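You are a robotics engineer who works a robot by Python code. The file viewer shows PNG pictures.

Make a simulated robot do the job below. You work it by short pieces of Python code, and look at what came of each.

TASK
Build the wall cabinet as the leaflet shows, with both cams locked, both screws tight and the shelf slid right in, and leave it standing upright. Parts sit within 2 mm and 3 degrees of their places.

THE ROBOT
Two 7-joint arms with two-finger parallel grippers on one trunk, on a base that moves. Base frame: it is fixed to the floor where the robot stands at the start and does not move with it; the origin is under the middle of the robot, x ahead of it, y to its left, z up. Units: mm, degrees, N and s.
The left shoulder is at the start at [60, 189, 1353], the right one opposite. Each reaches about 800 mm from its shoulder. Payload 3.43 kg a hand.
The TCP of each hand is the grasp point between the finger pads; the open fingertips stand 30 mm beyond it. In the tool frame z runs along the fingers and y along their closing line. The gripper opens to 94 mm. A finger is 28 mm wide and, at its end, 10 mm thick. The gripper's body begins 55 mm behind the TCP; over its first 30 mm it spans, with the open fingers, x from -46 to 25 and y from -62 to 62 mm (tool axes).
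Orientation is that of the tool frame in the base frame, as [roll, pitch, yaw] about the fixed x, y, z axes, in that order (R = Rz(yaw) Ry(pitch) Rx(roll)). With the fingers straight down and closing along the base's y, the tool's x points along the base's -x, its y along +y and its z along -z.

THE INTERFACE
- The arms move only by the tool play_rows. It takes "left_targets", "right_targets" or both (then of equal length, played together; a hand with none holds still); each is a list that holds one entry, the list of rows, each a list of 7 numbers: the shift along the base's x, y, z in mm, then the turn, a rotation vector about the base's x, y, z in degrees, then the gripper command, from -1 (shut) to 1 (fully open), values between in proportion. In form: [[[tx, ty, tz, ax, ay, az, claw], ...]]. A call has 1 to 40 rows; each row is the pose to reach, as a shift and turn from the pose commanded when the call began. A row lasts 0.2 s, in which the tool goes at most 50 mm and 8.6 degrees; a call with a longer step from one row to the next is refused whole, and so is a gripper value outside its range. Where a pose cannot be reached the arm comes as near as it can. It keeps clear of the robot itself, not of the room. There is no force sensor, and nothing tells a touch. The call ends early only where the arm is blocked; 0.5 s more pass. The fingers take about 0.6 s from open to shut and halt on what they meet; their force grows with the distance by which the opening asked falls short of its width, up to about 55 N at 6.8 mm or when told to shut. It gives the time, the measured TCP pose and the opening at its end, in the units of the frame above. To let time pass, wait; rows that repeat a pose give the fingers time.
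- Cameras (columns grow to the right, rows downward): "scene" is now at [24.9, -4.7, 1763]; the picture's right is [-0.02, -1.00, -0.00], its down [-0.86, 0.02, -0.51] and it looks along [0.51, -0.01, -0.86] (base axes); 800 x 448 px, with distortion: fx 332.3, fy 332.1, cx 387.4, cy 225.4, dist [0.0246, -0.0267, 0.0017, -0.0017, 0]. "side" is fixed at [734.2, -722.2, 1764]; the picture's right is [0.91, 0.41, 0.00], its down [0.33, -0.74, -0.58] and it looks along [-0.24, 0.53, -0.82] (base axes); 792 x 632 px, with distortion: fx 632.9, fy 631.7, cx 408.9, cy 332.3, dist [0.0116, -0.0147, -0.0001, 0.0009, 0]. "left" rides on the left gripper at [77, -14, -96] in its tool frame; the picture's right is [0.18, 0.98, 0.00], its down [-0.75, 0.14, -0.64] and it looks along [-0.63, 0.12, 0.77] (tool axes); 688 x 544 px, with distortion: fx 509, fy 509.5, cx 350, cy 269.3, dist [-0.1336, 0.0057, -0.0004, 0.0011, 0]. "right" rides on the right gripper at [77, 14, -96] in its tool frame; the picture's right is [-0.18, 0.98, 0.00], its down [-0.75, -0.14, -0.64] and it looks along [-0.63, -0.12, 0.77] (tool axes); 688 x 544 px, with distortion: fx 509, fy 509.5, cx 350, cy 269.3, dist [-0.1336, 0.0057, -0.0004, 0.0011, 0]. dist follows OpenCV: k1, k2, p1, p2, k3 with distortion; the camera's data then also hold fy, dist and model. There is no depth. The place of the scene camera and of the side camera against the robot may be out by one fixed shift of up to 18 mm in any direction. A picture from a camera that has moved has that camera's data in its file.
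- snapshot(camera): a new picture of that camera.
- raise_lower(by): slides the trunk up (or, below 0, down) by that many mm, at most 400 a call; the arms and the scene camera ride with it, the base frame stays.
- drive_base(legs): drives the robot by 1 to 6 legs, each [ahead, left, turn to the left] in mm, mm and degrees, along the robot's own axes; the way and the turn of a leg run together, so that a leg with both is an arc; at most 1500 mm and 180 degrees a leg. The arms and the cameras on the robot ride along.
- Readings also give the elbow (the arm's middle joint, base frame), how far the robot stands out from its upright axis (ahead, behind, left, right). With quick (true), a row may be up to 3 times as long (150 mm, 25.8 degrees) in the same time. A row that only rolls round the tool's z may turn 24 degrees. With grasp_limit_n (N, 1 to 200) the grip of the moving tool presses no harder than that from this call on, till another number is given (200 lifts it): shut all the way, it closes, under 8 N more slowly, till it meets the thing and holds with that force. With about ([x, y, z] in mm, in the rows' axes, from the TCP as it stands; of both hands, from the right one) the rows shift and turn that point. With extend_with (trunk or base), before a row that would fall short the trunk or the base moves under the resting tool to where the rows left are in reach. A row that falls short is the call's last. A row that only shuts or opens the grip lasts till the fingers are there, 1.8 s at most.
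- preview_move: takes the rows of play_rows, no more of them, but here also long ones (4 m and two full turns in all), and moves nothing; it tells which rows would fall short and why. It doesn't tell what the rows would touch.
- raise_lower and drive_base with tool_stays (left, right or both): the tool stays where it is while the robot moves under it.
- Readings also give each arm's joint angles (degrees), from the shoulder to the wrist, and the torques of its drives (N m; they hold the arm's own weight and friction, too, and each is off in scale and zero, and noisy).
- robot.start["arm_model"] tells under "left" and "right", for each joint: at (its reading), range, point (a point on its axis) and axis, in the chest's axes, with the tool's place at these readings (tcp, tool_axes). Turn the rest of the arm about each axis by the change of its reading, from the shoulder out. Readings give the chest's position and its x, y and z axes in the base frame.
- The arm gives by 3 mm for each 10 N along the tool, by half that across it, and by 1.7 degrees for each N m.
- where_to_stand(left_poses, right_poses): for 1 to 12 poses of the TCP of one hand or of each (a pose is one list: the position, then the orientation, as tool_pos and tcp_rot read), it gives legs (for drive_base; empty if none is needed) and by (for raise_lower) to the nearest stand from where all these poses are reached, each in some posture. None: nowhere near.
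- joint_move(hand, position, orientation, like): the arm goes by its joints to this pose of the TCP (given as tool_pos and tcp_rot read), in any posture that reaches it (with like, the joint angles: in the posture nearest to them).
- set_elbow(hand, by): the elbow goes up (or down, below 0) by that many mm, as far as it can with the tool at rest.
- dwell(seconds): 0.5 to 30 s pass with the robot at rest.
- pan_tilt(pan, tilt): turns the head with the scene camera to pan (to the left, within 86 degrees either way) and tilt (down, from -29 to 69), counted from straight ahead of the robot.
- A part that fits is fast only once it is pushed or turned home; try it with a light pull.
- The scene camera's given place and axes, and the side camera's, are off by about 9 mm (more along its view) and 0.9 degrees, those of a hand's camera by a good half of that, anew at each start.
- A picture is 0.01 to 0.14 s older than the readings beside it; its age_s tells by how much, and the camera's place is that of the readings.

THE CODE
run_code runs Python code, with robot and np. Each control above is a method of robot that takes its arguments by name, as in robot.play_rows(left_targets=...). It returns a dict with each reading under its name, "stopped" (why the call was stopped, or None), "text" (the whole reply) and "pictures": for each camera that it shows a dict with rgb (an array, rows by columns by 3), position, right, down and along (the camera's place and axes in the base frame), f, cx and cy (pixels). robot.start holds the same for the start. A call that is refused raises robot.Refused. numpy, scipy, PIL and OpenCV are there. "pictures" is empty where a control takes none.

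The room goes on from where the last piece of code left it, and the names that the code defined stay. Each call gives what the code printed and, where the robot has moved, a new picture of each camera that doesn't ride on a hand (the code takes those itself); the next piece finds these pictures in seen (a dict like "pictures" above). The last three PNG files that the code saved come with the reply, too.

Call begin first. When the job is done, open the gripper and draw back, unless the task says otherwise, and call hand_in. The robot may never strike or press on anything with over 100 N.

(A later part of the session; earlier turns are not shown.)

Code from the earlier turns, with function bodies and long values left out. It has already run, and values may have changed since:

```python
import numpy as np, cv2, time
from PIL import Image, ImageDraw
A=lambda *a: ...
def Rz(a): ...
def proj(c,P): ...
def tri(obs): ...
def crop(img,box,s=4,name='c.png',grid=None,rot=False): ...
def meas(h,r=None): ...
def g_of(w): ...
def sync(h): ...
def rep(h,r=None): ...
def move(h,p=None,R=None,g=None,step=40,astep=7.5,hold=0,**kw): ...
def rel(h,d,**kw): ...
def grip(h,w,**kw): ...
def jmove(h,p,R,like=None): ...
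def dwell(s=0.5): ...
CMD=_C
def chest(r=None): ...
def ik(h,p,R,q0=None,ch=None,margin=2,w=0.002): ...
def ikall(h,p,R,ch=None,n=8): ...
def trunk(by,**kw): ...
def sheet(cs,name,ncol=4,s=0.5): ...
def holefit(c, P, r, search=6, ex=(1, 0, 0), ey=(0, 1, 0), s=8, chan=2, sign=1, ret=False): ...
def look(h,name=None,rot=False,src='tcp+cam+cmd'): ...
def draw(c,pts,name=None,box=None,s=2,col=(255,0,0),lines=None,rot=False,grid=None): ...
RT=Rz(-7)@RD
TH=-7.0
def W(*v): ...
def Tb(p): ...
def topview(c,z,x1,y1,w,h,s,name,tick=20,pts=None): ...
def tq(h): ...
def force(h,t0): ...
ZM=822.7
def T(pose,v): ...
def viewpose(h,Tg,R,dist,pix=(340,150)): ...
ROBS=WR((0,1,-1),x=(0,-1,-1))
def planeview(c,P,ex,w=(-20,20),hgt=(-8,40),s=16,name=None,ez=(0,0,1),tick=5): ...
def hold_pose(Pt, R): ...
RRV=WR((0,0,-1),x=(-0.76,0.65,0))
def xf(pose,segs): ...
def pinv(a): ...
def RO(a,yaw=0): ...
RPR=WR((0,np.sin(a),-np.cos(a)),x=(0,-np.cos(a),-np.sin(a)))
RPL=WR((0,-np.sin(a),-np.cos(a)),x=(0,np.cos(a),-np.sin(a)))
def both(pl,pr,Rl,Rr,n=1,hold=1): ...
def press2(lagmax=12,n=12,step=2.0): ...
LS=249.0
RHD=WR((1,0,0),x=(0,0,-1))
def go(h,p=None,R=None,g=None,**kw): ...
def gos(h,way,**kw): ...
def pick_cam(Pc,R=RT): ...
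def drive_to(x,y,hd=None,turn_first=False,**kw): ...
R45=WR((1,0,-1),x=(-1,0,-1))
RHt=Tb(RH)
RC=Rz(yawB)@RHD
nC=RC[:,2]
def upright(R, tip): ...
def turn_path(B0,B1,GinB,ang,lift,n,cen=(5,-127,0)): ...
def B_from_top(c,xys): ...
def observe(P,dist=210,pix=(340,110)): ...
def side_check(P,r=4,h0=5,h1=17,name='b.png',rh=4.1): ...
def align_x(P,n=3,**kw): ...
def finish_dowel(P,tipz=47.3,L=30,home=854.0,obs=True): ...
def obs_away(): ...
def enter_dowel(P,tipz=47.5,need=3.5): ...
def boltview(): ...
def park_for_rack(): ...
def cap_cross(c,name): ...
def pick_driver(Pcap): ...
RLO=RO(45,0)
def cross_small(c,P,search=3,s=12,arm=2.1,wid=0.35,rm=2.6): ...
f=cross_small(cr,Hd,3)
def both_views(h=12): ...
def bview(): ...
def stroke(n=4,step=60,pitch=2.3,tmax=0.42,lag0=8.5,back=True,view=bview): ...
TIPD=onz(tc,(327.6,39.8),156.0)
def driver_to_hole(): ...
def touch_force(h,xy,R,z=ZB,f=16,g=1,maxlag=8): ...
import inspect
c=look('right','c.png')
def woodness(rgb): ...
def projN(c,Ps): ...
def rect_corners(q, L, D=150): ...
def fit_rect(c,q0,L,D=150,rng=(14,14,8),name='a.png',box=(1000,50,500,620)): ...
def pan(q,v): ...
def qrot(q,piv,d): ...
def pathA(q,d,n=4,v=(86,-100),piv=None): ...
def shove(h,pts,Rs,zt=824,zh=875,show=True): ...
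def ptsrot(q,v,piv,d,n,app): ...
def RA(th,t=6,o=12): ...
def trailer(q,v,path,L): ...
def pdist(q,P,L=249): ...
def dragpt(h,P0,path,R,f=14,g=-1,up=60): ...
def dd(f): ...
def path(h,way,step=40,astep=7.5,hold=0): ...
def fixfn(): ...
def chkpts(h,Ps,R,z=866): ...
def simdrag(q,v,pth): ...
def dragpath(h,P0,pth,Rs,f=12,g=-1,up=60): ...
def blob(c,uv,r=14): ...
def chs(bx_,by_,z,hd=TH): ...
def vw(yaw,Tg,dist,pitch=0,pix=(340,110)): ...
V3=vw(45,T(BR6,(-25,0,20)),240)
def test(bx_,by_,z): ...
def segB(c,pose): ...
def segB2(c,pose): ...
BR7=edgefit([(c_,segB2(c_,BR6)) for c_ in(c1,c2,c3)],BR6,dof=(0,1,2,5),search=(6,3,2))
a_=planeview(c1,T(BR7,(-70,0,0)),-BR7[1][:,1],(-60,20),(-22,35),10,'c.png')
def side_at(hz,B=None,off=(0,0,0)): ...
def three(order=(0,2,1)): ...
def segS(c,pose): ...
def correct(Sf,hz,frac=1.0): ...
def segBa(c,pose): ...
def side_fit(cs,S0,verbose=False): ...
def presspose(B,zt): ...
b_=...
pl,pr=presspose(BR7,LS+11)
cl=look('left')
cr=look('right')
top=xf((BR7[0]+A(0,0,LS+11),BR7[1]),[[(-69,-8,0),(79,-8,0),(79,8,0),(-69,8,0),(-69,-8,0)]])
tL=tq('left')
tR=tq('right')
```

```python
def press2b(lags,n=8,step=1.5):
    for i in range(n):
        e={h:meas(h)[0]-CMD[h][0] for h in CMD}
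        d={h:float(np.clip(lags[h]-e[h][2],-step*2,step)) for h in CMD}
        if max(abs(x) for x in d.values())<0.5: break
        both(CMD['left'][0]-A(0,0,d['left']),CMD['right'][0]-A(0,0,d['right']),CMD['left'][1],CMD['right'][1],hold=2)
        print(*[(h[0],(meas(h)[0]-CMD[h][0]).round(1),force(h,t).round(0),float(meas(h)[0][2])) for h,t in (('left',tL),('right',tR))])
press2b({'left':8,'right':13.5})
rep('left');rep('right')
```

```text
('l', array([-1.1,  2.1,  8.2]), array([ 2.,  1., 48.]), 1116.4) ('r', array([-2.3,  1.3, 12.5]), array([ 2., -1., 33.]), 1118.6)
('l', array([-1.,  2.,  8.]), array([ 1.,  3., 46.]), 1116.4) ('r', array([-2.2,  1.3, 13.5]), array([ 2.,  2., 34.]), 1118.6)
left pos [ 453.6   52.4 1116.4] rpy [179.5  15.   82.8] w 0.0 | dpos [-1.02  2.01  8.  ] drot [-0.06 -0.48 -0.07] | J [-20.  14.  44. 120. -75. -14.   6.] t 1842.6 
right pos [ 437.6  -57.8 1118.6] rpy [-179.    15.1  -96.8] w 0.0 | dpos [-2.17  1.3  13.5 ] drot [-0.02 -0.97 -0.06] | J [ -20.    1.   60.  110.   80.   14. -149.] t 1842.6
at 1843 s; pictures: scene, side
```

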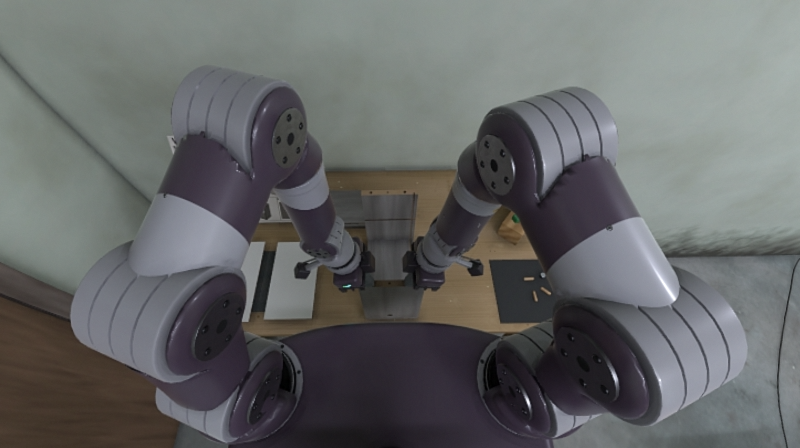

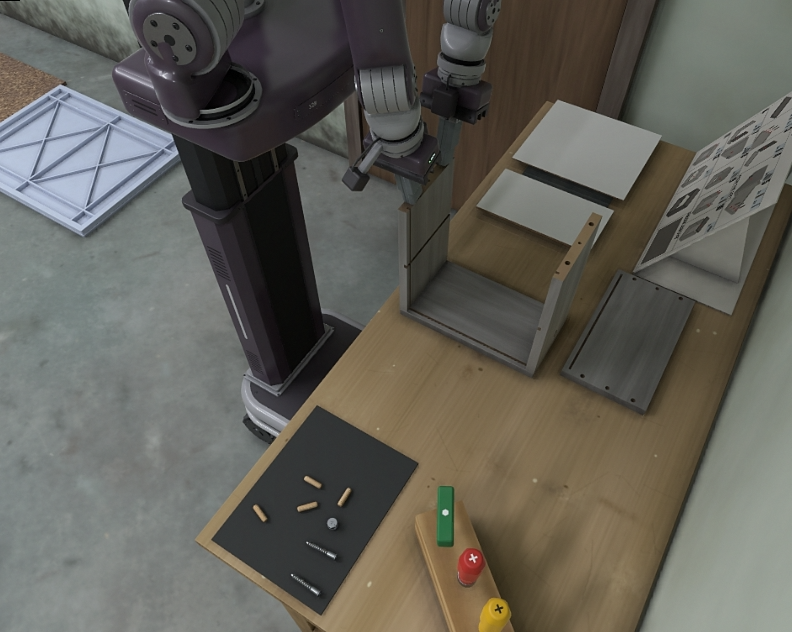

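```python
both(pl+A(0,0,-8),pr+A(0,0,-7),RPL,RPR,n=4,hold=1); both(pl+A(0,0,30),pr+A(0,0,30),RPL,RPR,n=3,hold=1)
RVb=Rz(-25)@ROBS; pvb=viewpose('right',T(BR7,(50,0,5)),RVb,215,(340,110))
print(Tb(pvb),ik('right',pvb,RVb))
gos('right',[(W(430,-130,1130),RPR,1),(W(420,-140,1010),Rz(-15)@ROBS),(pvb,RVb)],hold=3)
cr=look('right','a.png',rot=True)
Vq=vw(25,T(BR7,(-45,0,5)),215); print(Tb(Vq[0]),ik('left',*Vq))
gos('left',[(W(430,230,1130),RPL,1),(W(420,230,1010),Rz(15)@RLO),Vq],hold=3)
cl=look('left','b.png',rot=True)
a_=planeview(cr,T(BR7,(79,0,0)),BR7[1][:,1],(-25,25),(-20,20),10); b_=planeview(cl,T(BR7,(-69,0,0)),-BR7[1][:,1],(-25,25),(-20,20),10)
Image.fromarray(np.hstack([a_,b_])).save('c.png')
```

```text
[406.69 -79.96 907.18] (array([  30.39,   54.17,   93.  ,   37.56,   73.37,   45.44, -170.  ]), 40.037497868307355)
PREVIEW right hand would fall short: row 4, 5, 6 (row 4: joint 3, 7 at its end (1 is at the shoulder); short by 42.0 mm and 11.0 degrees; another posture of the arm reaches the last pose; with extend_with the robot looks for a place from which the rows are in reach)
Traceback (most recent call last):
  File "code236", line 4, in <module>
    gos('right',[(W(430,-130,1130),RPR,1),(W(420,-140,1010),Rz(-15)@ROBS),(pvb,RVb)],hold=3)
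    ~~~^^^^^^^^^^^^^^^^^^^^^^^^^^^^^^^^^^^^^^^^^^^^^^^^^^^^^^^^^^^^^^^^^^^^^^^^^^^^^^^^^^^^^
  File "code109", line 11, in gos
    if not ok(h,way): raise Stop('preview')
                      ^^^^^^^^^^^^^^^^^^^^^
Stop: preview
at 1846 s; pictures: scene, side
```

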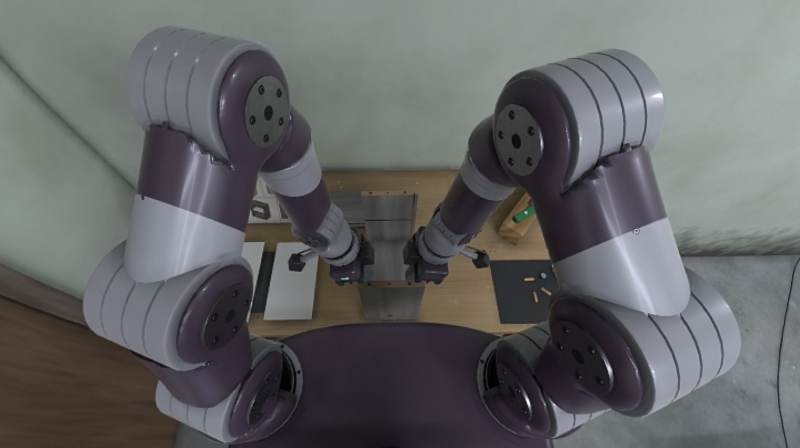

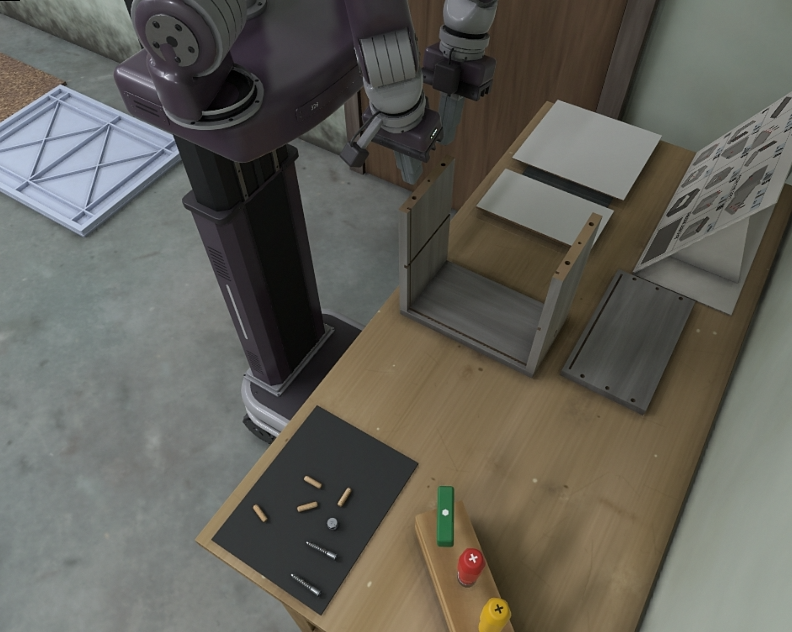

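```python
RVb=Rz(3)@ROBS; pvb=viewpose('right',T(BR7,(79,0,5)),RVb,215,(340,110))
print(Tb(pvb),ik('right',pvb,RVb))
Vq=vw(45,T(BR7,(-25,0,5)),215); print(Tb(Vq[0]),ik('left',*Vq))
gos('left',[(W(430,230,1130),RPL,1),(W(400,210,1010),Rz(25)@RLO),Vq],hold=3)
cl=look('left','b.png',rot=True)
planeview(cl,T(BR7,(0,-8,0)),BR7[1][:,0],(-80,90),(-20,35),7,'c.png');
gos('right',[(W(440,-130,1130),RPR,1),(W(440,-150,1010),ROBS),(pvb,RVb)],hold=3)
cr=look('right'); planeview(cr,T(BR7,(79,0,0)),BR7[1][:,1],(-25,25),(-20,20),14,'a.png');
```

```text
[ 449.74 -116.67  907.18] (array([  28.26,   55.25,   90.89,   24.87,   51.73,   50.25, -170.  ]), 0.0008229077304203463)
[388.43 138.09 904.94] (array([ -2.56,  80.38,  57.8 ,  89.13, -28.43, -84.53, -29.76]), 0.0002989309467156358)
left pos [403.4  91.1 903.4] rpy [-179.7   44.8  128.1] w 93.4 | dpos [ 1.04  1.38 -1.54] drot [ 0.03  0.29 -0.11] | J [  0.  61.  87.  68. -31. -74. -26.] t 1849.3 
right pos [ 432.5 -168.1  907.4] rpy [-179.9   45.2  -93.6] w 93.4 | dpos [0.33 2.51 0.22] drot [ 0.19 -0.08  0.33] | J [  28.   46.   91.   36.   54.   49. -172.] t 1852.9
at 1853 s; pictures: scene, side, b.png, c.png, a.png
```

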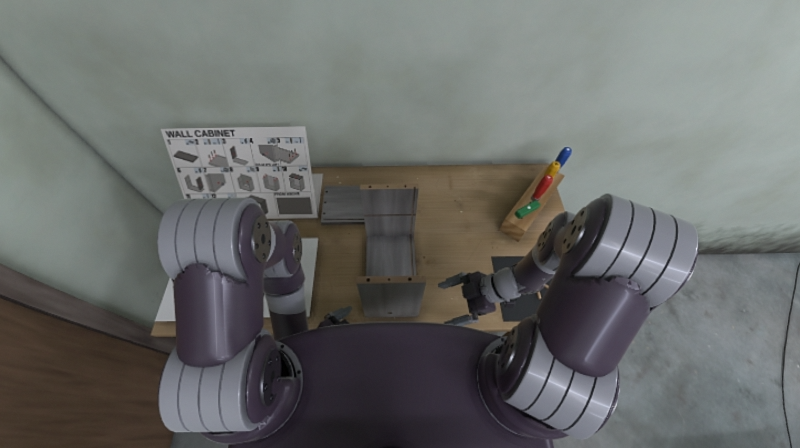

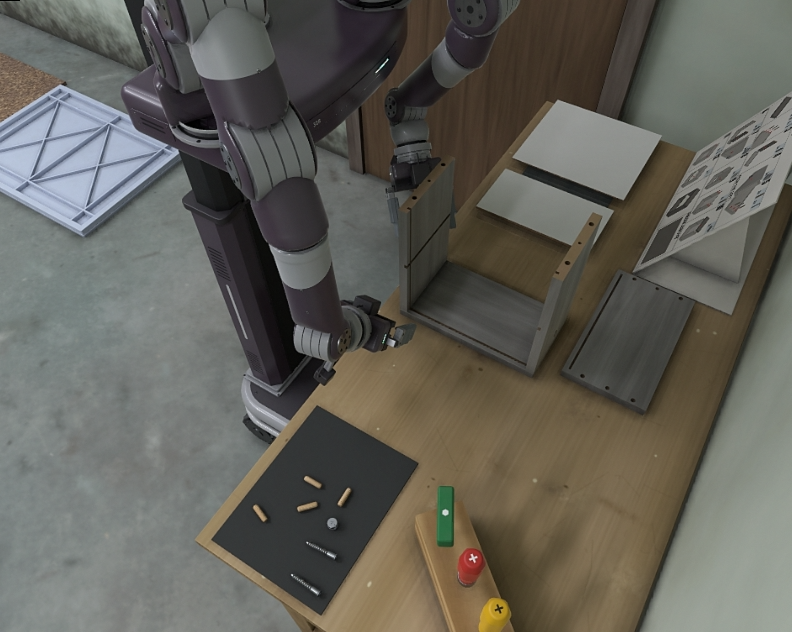

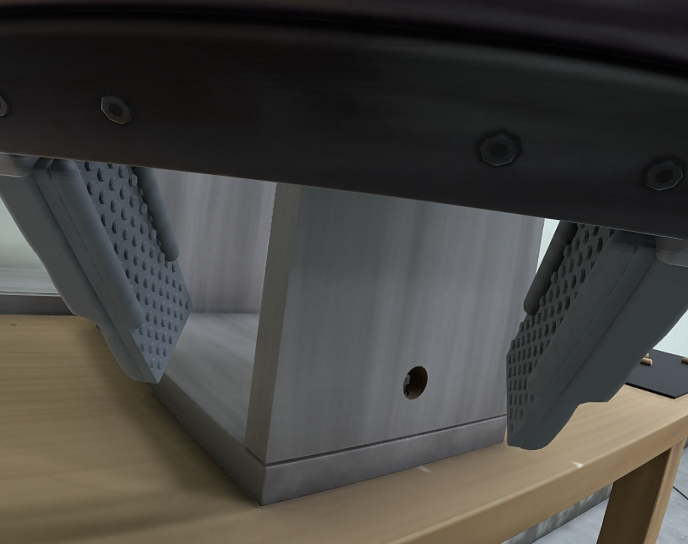

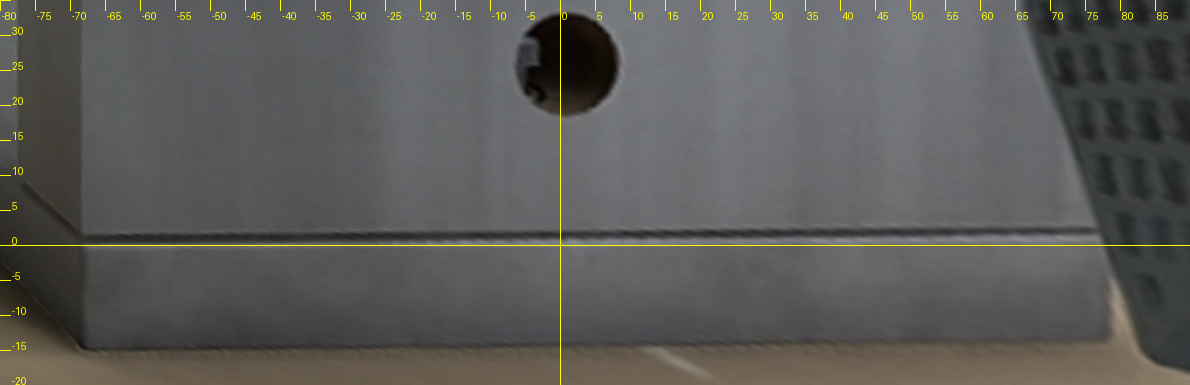

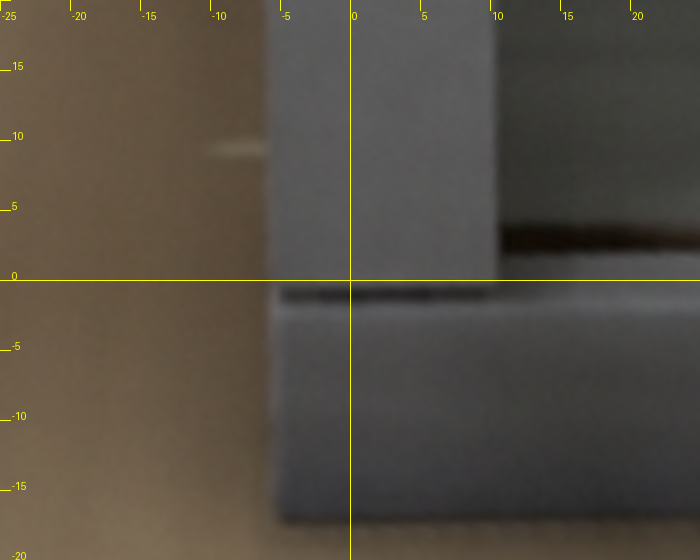

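```python
fixfn()
```

```text
at 1853 s; pictures: none, as the robot has not moved
```

```python
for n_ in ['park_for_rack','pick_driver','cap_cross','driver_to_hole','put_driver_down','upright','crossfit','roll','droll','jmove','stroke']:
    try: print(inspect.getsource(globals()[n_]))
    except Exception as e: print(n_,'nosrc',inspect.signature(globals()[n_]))
print('RC',Rz(-TH)@RC,'nC',nC,'TIPD',TIPD,'RRV',Rz(-TH)@RRV,'R45',Rz(-TH)@R45,'RHt',RHt)
```

```text
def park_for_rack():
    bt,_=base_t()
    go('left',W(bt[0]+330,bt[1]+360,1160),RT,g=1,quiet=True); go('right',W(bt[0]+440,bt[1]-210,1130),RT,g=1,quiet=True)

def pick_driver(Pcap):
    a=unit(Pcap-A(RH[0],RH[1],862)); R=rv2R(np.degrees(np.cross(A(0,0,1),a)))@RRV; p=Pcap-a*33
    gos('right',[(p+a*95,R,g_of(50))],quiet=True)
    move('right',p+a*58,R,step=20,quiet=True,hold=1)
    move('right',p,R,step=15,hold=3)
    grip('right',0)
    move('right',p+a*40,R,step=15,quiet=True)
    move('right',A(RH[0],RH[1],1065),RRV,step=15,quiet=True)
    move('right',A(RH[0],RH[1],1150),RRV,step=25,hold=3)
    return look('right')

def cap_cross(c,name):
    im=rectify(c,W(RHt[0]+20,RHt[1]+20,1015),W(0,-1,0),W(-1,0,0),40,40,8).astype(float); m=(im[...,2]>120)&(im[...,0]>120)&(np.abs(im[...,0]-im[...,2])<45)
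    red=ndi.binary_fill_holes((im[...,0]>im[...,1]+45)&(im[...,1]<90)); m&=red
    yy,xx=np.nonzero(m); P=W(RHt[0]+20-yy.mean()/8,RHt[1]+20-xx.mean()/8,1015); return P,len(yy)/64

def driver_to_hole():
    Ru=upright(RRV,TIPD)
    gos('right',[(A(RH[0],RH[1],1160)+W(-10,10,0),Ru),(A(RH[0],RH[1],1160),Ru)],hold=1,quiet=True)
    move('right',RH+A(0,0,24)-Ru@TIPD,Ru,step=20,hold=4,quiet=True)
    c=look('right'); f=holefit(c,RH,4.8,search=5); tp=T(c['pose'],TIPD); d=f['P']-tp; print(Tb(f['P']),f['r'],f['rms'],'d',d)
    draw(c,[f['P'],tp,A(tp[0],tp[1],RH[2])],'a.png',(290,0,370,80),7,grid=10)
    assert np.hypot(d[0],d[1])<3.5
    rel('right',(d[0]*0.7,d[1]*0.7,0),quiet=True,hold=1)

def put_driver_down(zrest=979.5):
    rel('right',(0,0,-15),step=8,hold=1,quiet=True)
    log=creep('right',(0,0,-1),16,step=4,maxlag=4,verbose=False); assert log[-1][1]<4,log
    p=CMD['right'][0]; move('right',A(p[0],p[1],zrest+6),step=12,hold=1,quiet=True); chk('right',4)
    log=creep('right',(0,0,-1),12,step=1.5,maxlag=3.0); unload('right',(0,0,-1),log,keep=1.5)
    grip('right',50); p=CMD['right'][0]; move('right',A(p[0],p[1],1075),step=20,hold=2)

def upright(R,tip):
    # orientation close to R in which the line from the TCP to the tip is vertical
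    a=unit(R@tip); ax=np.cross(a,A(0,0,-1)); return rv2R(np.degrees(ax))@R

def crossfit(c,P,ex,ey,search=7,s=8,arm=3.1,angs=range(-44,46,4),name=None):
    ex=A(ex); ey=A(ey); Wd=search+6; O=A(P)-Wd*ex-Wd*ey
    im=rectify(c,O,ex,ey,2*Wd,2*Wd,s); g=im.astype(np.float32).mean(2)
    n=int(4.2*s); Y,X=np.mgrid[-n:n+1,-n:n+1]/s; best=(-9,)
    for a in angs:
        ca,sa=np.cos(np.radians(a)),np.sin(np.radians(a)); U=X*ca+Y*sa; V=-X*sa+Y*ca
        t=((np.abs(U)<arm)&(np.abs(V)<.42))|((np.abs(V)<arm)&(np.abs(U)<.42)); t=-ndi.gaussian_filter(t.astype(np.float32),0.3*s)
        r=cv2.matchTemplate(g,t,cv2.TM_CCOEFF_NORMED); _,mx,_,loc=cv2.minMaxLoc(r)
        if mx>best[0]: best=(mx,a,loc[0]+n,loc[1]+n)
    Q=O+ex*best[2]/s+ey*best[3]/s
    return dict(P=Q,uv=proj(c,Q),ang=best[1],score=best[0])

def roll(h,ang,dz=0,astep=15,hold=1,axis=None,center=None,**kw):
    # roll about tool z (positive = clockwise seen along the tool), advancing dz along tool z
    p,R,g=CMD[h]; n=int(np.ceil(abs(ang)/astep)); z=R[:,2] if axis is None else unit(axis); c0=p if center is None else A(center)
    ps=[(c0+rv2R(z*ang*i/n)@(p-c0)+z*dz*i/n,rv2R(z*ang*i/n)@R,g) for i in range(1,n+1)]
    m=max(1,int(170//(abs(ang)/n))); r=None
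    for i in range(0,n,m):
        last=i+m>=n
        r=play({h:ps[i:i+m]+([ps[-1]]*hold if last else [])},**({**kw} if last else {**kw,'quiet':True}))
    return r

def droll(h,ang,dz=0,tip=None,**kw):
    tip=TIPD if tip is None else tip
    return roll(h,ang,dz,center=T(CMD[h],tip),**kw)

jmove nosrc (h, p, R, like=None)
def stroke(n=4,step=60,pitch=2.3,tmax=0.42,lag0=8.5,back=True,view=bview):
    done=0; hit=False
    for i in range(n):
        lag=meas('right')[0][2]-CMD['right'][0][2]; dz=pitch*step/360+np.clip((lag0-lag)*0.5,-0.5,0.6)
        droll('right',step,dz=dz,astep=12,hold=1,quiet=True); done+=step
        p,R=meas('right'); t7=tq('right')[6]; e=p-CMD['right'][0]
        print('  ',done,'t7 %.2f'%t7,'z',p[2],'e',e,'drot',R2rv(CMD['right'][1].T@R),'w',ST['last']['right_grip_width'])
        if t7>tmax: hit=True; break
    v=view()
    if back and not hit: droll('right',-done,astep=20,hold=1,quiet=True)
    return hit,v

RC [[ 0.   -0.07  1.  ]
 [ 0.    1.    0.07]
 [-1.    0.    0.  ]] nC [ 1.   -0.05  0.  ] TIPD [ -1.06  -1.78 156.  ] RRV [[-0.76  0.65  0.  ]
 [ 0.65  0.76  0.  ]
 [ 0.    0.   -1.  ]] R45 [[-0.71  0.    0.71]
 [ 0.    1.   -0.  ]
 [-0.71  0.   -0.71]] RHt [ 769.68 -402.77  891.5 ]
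at 1853 s; pictures: none, as the robot has not moved
```

```python
gos('left',[(W(385,190,1000),Rz(35)@RLO),(W(400,300,1100),Rz(35)@RO(35))],quiet=True)
jmove('left',W(490,415,1160),RT,like=(31,25,9,122,0,24,-31))
gos('right',[(W(450,-170,1000),ROBS),(W(480,-260,1020),Rz(70)@RT),(W(540,-380,1000),RT)],quiet=True)
trunk(-40); dwell(0.8); sync('left'); sync('right')
go('right',W(556,-421,900),RT,hold=3)
c=look('right'); f=holefit(c,W(558,-421,ZM+12.4),7.5,search=8,sign=-1,chan=1); print(Tb(f['P']),f['r'])
q_=Tb(f['P']); topview(c,ZM+12.4,q_[0]+15,q_[1]+15,30,30,20,'a.png',tick=5); topview(c,ZM+4,630,-350,190,190,4,'b.png');
```

```text
PREVIEW left hand would fall short: row 3, 4 (row 3: the arm would meet the robot's body; short by 56.0 mm and 4.0 degrees; another posture of the arm reaches the last pose; with extend_with the robot looks for a place from which the rows are in reach)
Traceback (most recent call last):
  File "code240", line 1, in <module>
    gos('left',[(W(385,190,1000),Rz(35)@RLO),(W(400,300,1100),Rz(35)@RO(35))],quiet=True)
    ~~~^^^^^^^^^^^^^^^^^^^^^^^^^^^^^^^^^^^^^^^^^^^^^^^^^^^^^^^^^^^^^^^^^^^^^^^^^^^^^^^^^^
  File "code109", line 11, in gos
    if not ok(h,way): raise Stop('preview')
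                      ^^^^^^^^^^^^^^^^^^^^^
Stop: preview
at 1853 s; pictures: scene, side
```

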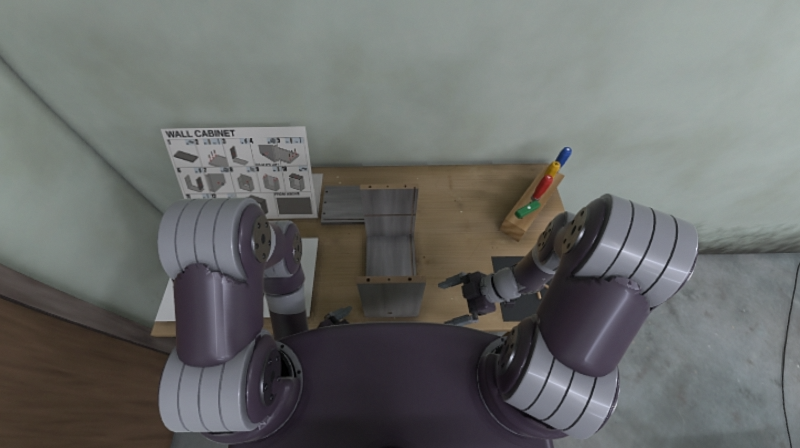

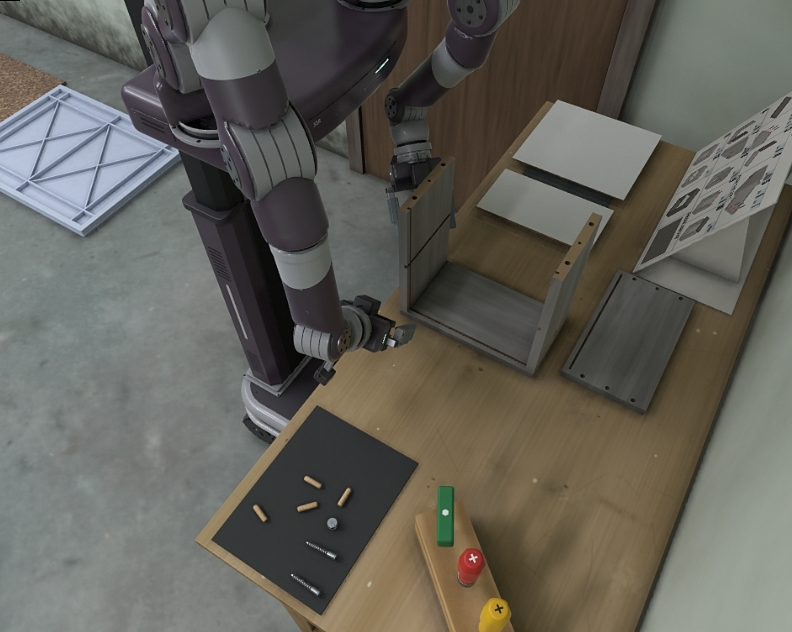

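```python
gos('left',[(W(400,210,1000),Rz(25)@RLO),(W(470,290,1080),Rz(35)@RO(20)),(W(480,380,1130),Rz(60)@RO(8))],quiet=True); rep('left')
jmove('left',W(490,415,1160),RT,like=(31,25,9,122,0,24,-31))
gos('right',[(W(450,-170,1000),ROBS),(W(480,-260,1020),Rz(70)@RT),(W(540,-380,1000),RT)],quiet=True)
trunk(-40); dwell(0.8); sync('left'); sync('right')
go('right',W(556,-421,900),RT,hold=3)
c=look('right'); f=holefit(c,W(558,-421,ZM+12.4),7.5,search=8,sign=-1,chan=1); print(Tb(f['P']),f['r'])
q_=Tb(f['P']); topview(c,ZM+12.4,q_[0]+15,q_[1]+15,30,30,20,'a.png',tick=5); topview(c,ZM+4,630,-350,190,190,4,'b.png');
```

```text
left pos [ 524.1  318.1 1126.8] rpy [180.    7.5 142.7] w 93.4 | dpos [ 1.37 -0.57 -3.2 ] drot [ 0.3  0.4 -0.3] | J [  34.   34.   -1.  139. -124.   -8.   60.] t 1856.3 
left pos [ 535.9  352.9 1159.7] rpy [-179.9    0.   173. ] w 93.4 | dpos [-1.02  0.71 -0.3 ] drot [-0.1   0.01 -0.  ] | J [ 34.  37. -13. 136.   0.  20. -34.] t 1859.0 
chest [170.6, 32.8, 1308.4] None []
right pos [ 499.2 -484.1  900. ] rpy [180.    0.2 173.1] w 93.4 | dpos [-1.35  1.52  0.  ] drot [-0.02 -0.2   0.1 ] | J [ 40.  58.  40.  56.   0.  25. -41.] t 1866.7 
[ 559.17 -419.35  835.1 ] 7.444762927526162
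at 1867 s; pictures: scene, side, a.png, b.png
```

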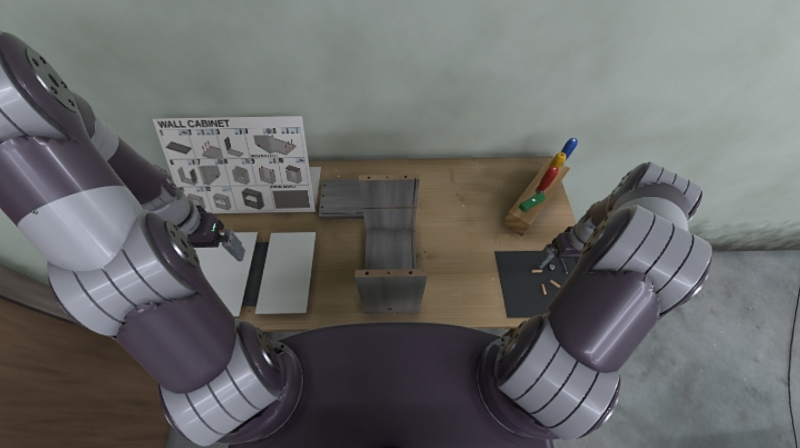

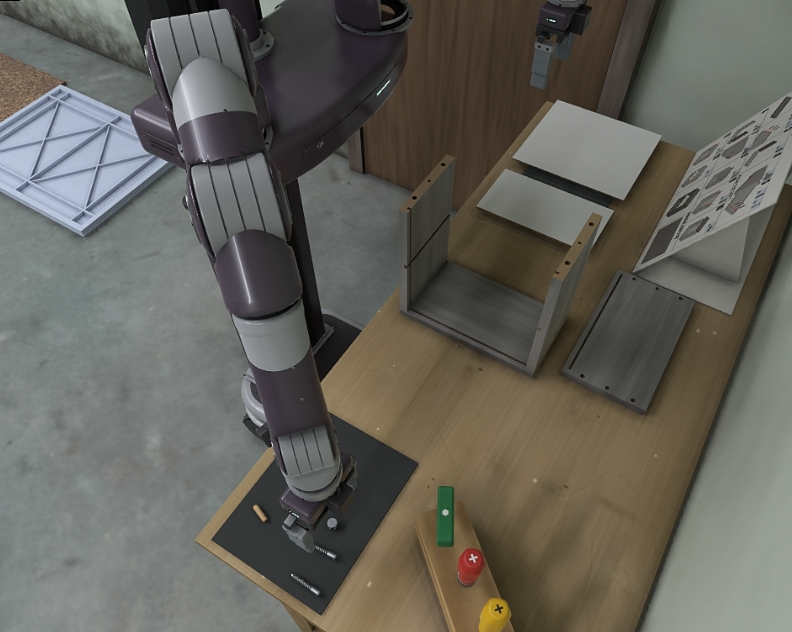

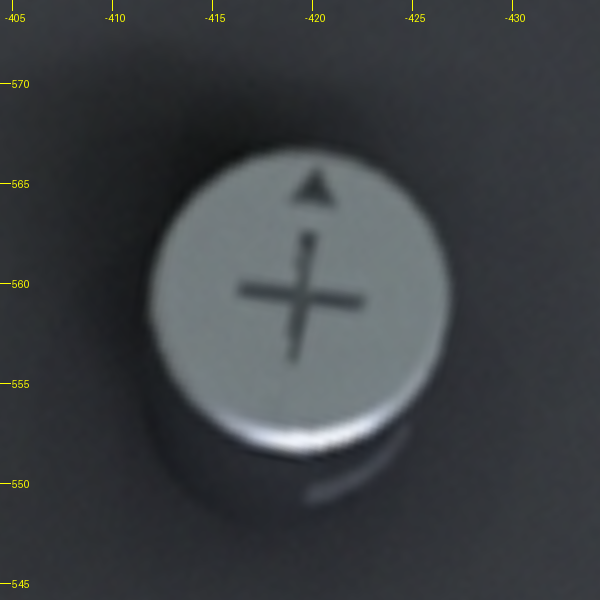

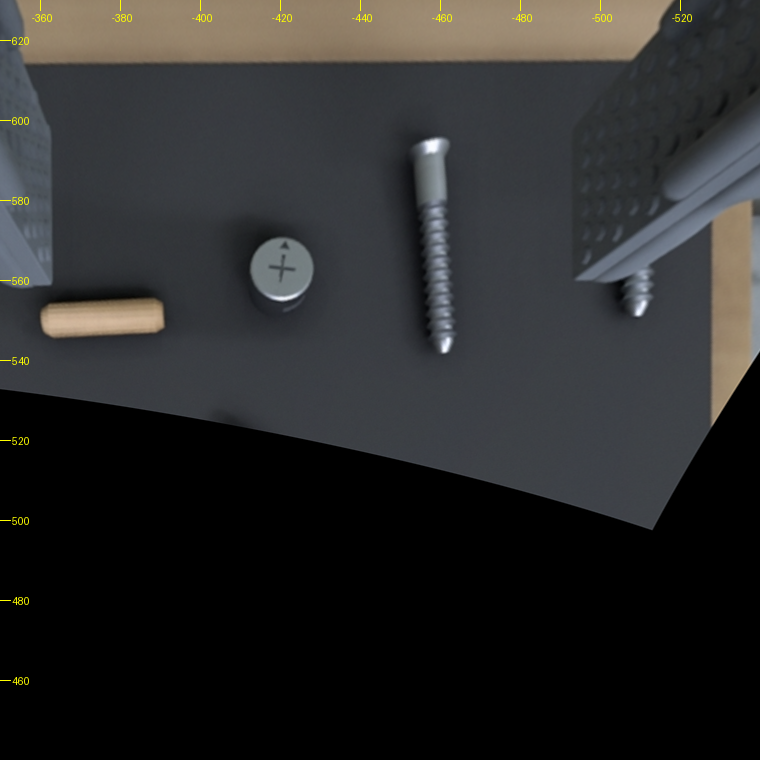

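```python
Pc=f['P']; RK=Rz(-186.6)@RT
gos('right',[(A(Pc[0]-15,Pc[1],925),Rz(-a_)@RT,g_of(26)) for a_ in(0,60,120,186.6)],astep=8,quiet=True); rep('right')
def pick_cam(Pc,R=RT,w=26):
    go('right',A(Pc[0],Pc[1],880),R,g=g_of(w),hold=3,quiet=True)
    c=look('right'); f=holefit(c,A(Pc[0],Pc[1],ZM+12.4),7.5,search=3,sign=-1,chan=1); d=f['P']-c['pose'][0]; print('cam from tcp',d,f['r'])
    assert np.hypot(d[0],d[1])<4
    move('right',CMD['right'][0]+A(d[0],d[1],d[2]+24.2),R,step=6,hold=3)
    c=look('right'); f=holefit(c,f['P'],7.5,search=3,sign=-1,chan=1); print('cam in tool',T(pinv(c['pose']),f['P']),f['r'])
    grip('right',0)
    c=look('right'); 
    rel('right',(0,0,50),step=12,hold=2)
    return c,look('right')
ca_,cb_=pick_cam(Pc,RK)
crop(ca_,(250,40,420,180),4,'a.png'); crop(cb_,(250,40,420,180),4,'b.png');
```

```text
PREVIEW right hand would fall short: row 10 (row 10: joint 7 at its end (1 is at the shoulder); short by 0.0 mm and 42.0 degrees; another posture of the arm reaches the last pose; with extend_with the robot looks for a place from which the rows are in reach)
Traceback (most recent call last):
  File "code242", line 2, in <module>
    gos('right',[(A(Pc[0]-15,Pc[1],925),Rz(-a_)@RT,g_of(26)) for a_ in(0,60,120,186.6)],astep=8,quiet=True); rep('right')
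    ~~~^^^^^^^^^^^^^^^^^^^^^^^^^^^^^^^^^^^^^^^^^^^^^^^^^^^^^^^^^^^^^^^^^^^^^^^^^^^^^^^^^^^^^^^^^^^^^^^^^^^^
  File "code109", line 11, in gos
    if not ok(h,way): raise Stop('preview')
                      ^^^^^^^^^^^^^^^^^^^^^
Stop: preview
at 1867 s; pictures: scene, side
```

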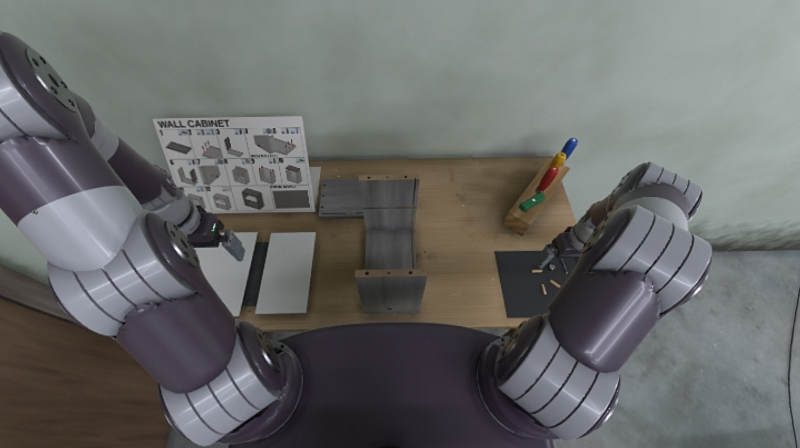

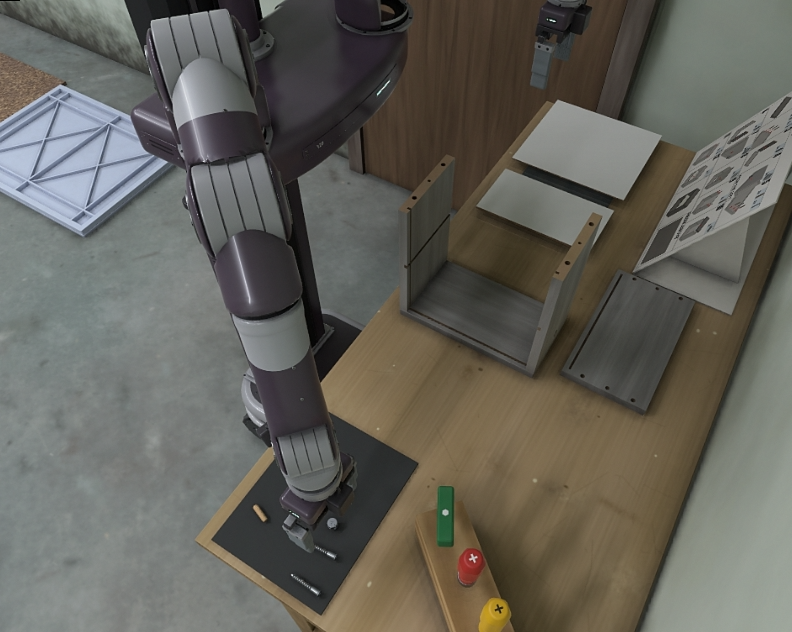

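```python
go('right',A(Pc[0]-15,Pc[1],925),Rz(-90)@RT,g_of(26),astep=8,quiet=True)
go('right',A(Pc[0]-15,Pc[1],925),RK,astep=8)
def pick_cam(Pc,R=RT,w=26):
    go('right',A(Pc[0],Pc[1],880),R,g=g_of(w),hold=3,quiet=True)
    c=look('right'); f=holefit(c,A(Pc[0],Pc[1],ZM+12.4),7.5,search=3,sign=-1,chan=1); d=f['P']-c['pose'][0]; print('cam from tcp',d,f['r'])
    assert np.hypot(d[0],d[1])<4
    move('right',CMD['right'][0]+A(d[0],d[1],d[2]+24.2),R,step=6,hold=3)
    c=look('right'); f=holefit(c,f['P'],7.5,search=3,sign=-1,chan=1); print('cam in tool',T(pinv(c['pose']),f['P']),f['r'])
    grip('right',0)
    c=look('right'); 
    rel('right',(0,0,50),step=12,hold=2)
    return c,look('right')
ca_,cb_=pick_cam(Pc,RK)
crop(ca_,(250,40,420,180),4,'a.png'); crop(cb_,(250,40,420,180),4,'b.png');
```

```text
right pos [ 487.7 -484.4  925.6] rpy [180.    0.4 -13.5] w 26.8 | dpos [-1.2  -0.03  0.6 ] drot [0.09 0.39 0.1 ] | J [ 41.  53.  41.  62.  -0.  25. 145.] t 1872.4 
cam from tcp [  1.52  -0.54 -45.59] 7.323006966205858
right pos [ 503.8 -483.9  858.1] rpy [180.    0.3 -13.3] w 26.8 | dpos [-1.62  1.01 -0.51] drot [0.07 0.29 0.3 ] | J [ 40.  68.  36.  50.  -0.  25. 147.] t 1875.0 
cam in tool [-0.52  0.33 23.45] 7.291330156971325
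right pos [ 503.5 -484.3  858.1] rpy [-180.     0.   -13.3] w 12.4 | dpos [-1.92  0.61 -0.51] drot [ 0.  -0.   0.3] | J [ 40.  68.  36.  50.   0.  25. 146.] t 1875.8 
right pos [ 504.2 -483.3  907.8] rpy [-180.     0.   -13.3] w 12.4 | dpos [-1.22  1.61 -0.81] drot [ 0.  -0.   0.3] | J [ 40.  58.  39.  58.   0.  26. 146.] t 1877.4
at 1877 s; pictures: scene, side, a.png, b.png
```

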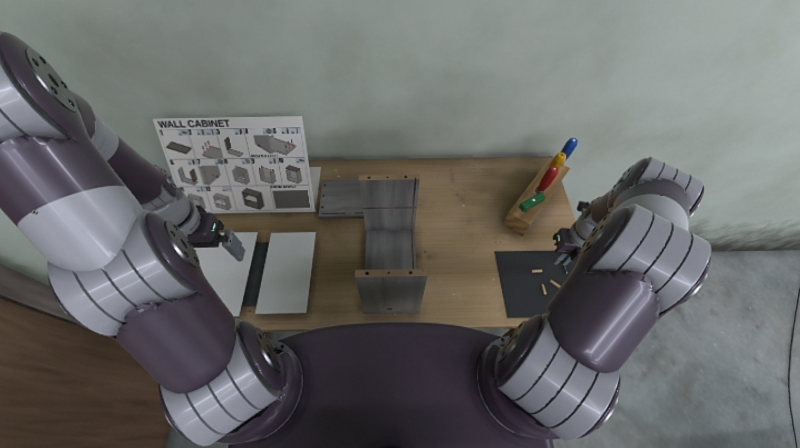

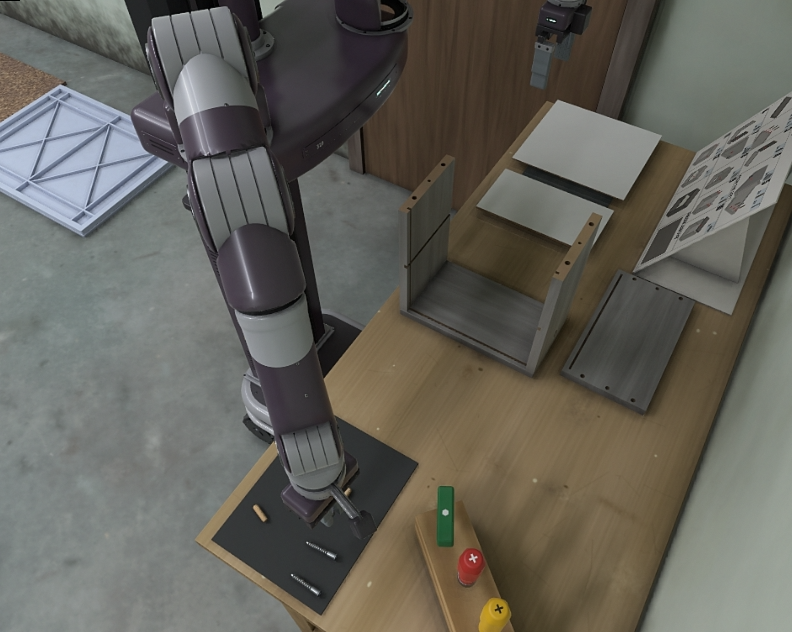

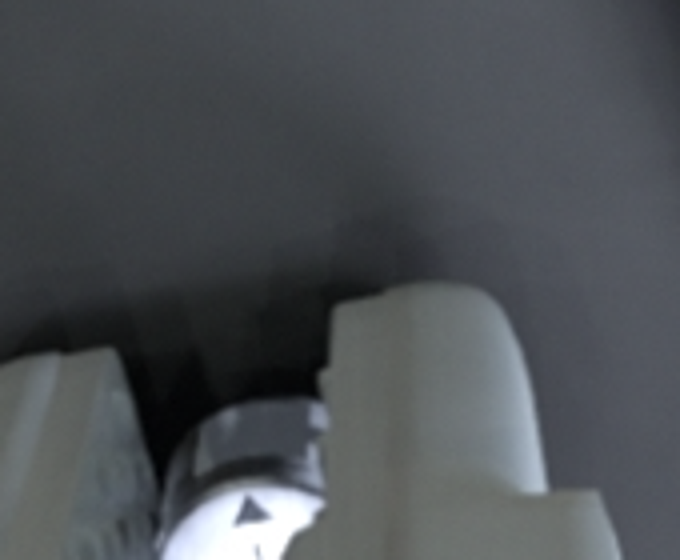

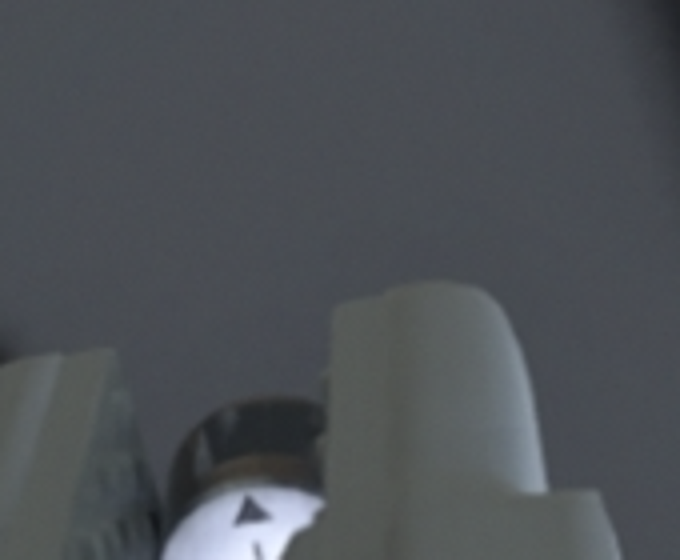

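```python
CMD['right'][2]=-1
go('right',W(540,-380,960),Rz(-90)@RT,astep=8,quiet=True)
go('right',W(550,-220,1060),RT,astep=8,quiet=True)
drive_to(-122,221,TH-35); CMD['right'][2]=-1
trunk(1282-chest()[0][2]); dwell(0.8); sync('left'); sync('right'); CMD['right'][2]=-1
gos('right',[(W(44,-150,960),Rz(-35)@RT),(W(100,-170,920),Rz(-35)@R45),(W(170,-90,900),R45),(W(215,20,880),RHD)],step=30,hold=1)
RC=BR7[1]@Rz(90)@Rz(-TH)@RHD; nC=RC[:,2].copy(); print(Rz(-TH)@RC)
PH=T(BR7,(0,-8,24)); print(Tb(PH))
CT=A(-0.5,0,35.8)
go('right',PH-RC@(CT+A(0,0,45)),RC,step=20,hold=3)
c=look('right'); draw(c,[PH,T(c['pose'],CT)],'a.png',s=1);
```

```text
base [-91.2, 231.1, -41.8] chest [-92.0, 229.5, 1304.7] None []
base(table) (array([-118.68,  218.26]), -41.8) L [ 353.59  330.25 1118.9 ] R [  38.88 -225.54 1057.9 ]
chest [-93.5, 231.2, 1283.7] None []
right pos [217.4  -8.2 878.4] rpy [117.1  89.9 110.1] w 12.4 | dpos [ 1.57 -1.85 -1.6 ] drot [0.09 0.03 0.  ] | J [ -32.   82.   65.   45.   -3. -102.   -0.] t 1897.0 
[[ 0.    0.01  1.  ]
 [ 0.    1.   -0.01]
 [-1.    0.    0.  ]]
[436.43  53.27 860.47]
right pos [360.1   8.8 858. ] rpy [29.2 89.7 21.8] w 12.4 | dpos [ 0.51 -1.65 -1.97] drot [ 0.11 -0.28  0.26] | J [-39. 100.  39.  28.   5. -77.  -1.] t 1899.2
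at 1899 s; pictures: scene, side, a.png
```

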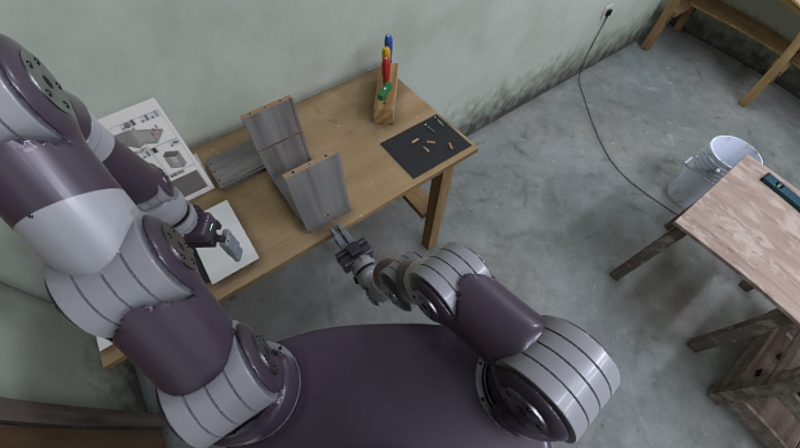

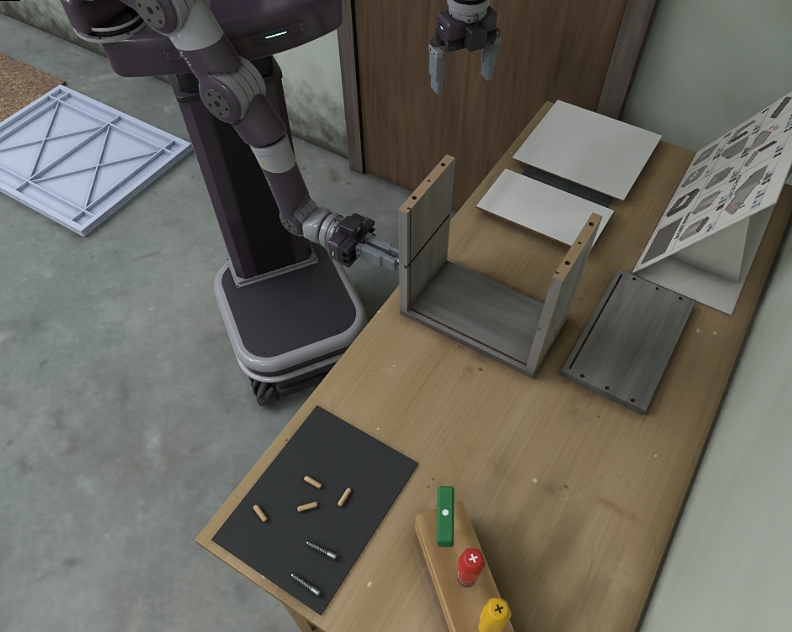

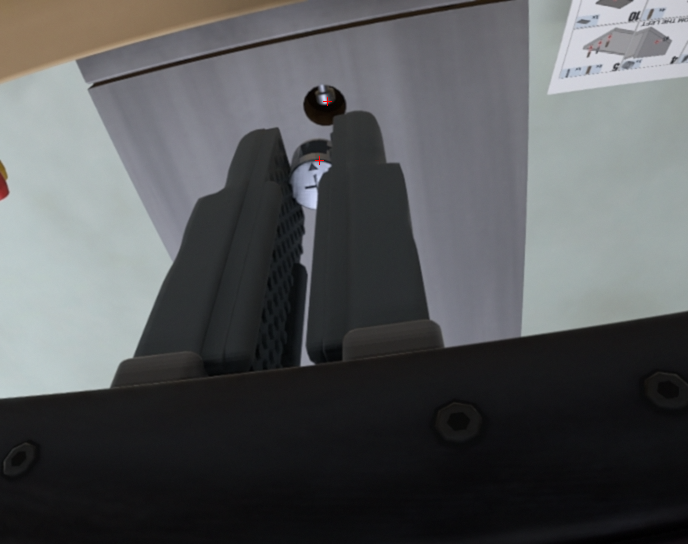

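```python
def find_hole(P,rolls=(-75,75,0),gap=48):
    obs=[]; vs=[]; Ps=[]
    for a in rolls:
        Rr=RC@Rz(a); go('right',P-Rr@(A(0,0,35.8+gap)),Rr,step=15,astep=8,hold=5,quiet=True); c=look('right')
        f=holefit(c,P,7.5,search=4,ex=BR7[1][:,0],ey=(0,0,1),chan=2,sign=1); print(a,Tb(f['P']),round(f['r'],2),round(f['rms'],2)); uv=proj(c,f['P']); obs.append((c,uv)); Ps.append(f['P'])
        vs.append(np.array(draw(c,[f['P']],None,(285,60,365,140),5,lines=[[f['P']+7.5*(np.cos(t)*BR7[1][:,0]+np.sin(t)*A(0,0,1)) for t in np.linspace(0,6.283,25)]])))
    Q,res=tri(obs); print('hole',Tb(Q),res,'mean on plane',Tb(np.mean(Ps,0))); sheet(vs,'a.png',3,1.0); return Q,np.mean(Ps,0),c
Q,Qm,c=find_hole(PH)
```

```text
-75 [436.42  52.13 862.03] 7.31 0.17
75 [436.42  52.29 861.66] 7.26 0.06
0 [436.42  52.   861.62] 7.29 0.3
hole [436.54  52.12 861.8 ] [0.26, 0.18, 0.18] mean on plane [436.42  52.14 861.77]
at 1910 s; pictures: scene, side, a.png
```

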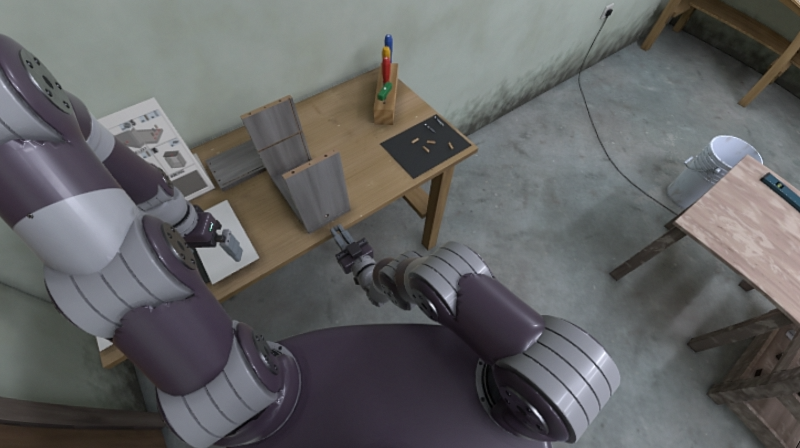

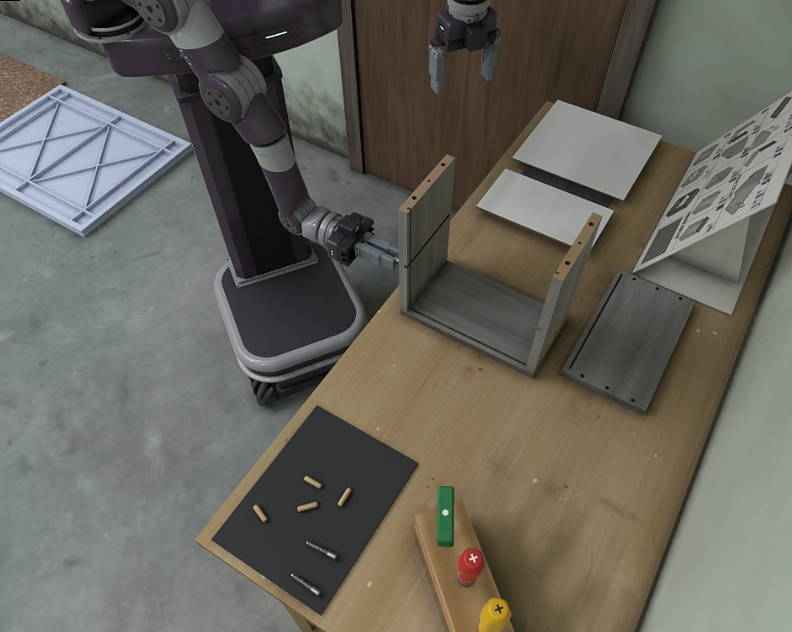

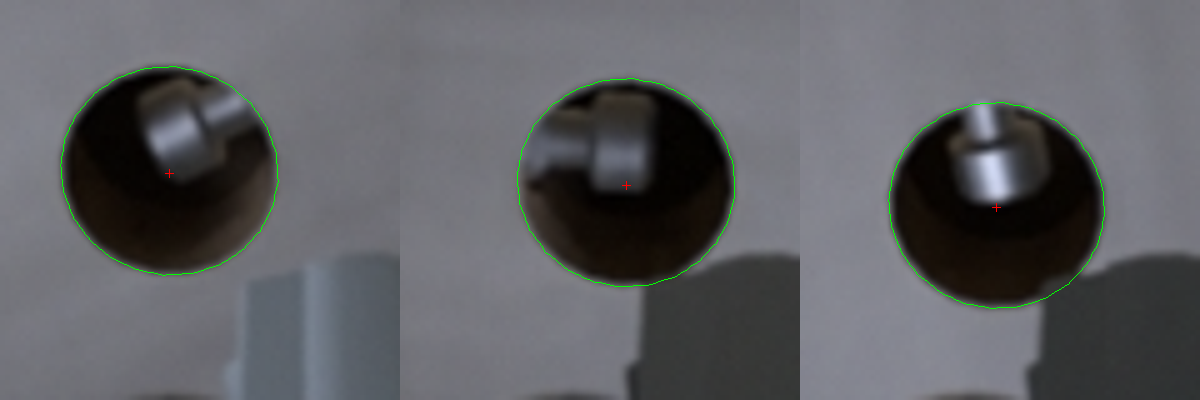

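```python
d_=c['pose'][0]-CMD['right'][0]; print('pose-cmd',d_)
move('right',Q-RC@(CT+A(0,0,12))-d_,RC,step=8,hold=4,quiet=True)
ds=[]
for i in range(2):
    c=look('right'); ds.append(c['pose'][0]-CMD['right'][0])
    move('right',CMD['right'][0]+nC*4,RC,step=8,hold=4,quiet=True)
c=look('right'); ds.append(c['pose'][0]-CMD['right'][0]); print(ds,'cam end',Tb(T(c['pose'],CT)),'hole',Tb(Q))
def ring(P,R,r=7.4): return [P+r*(np.cos(t)*R[:,0]+np.sin(t)*R[:,1]) for t in np.linspace(0,6.283,25)]
draw(c,[Q],'a.png',(270,110,380,220),6,lines=[ring(T(c['pose'],CT),c['pose'][1]),ring(T(c['pose'],CT-A(0,0,12.4)),c['pose'][1])]);
```

```text
pose-cmd [ 1.   -0.75 -1.19]
[array([ 1.2 , -0.95, -0.65]), array([ 1.25, -0.35, -0.38]), array([ 0.49, -1.3 , -0.45])] cam end [432.11  51.6  862.56] hole [436.54  52.12 861.8 ]
at 1914 s; pictures: scene, side, a.png
```

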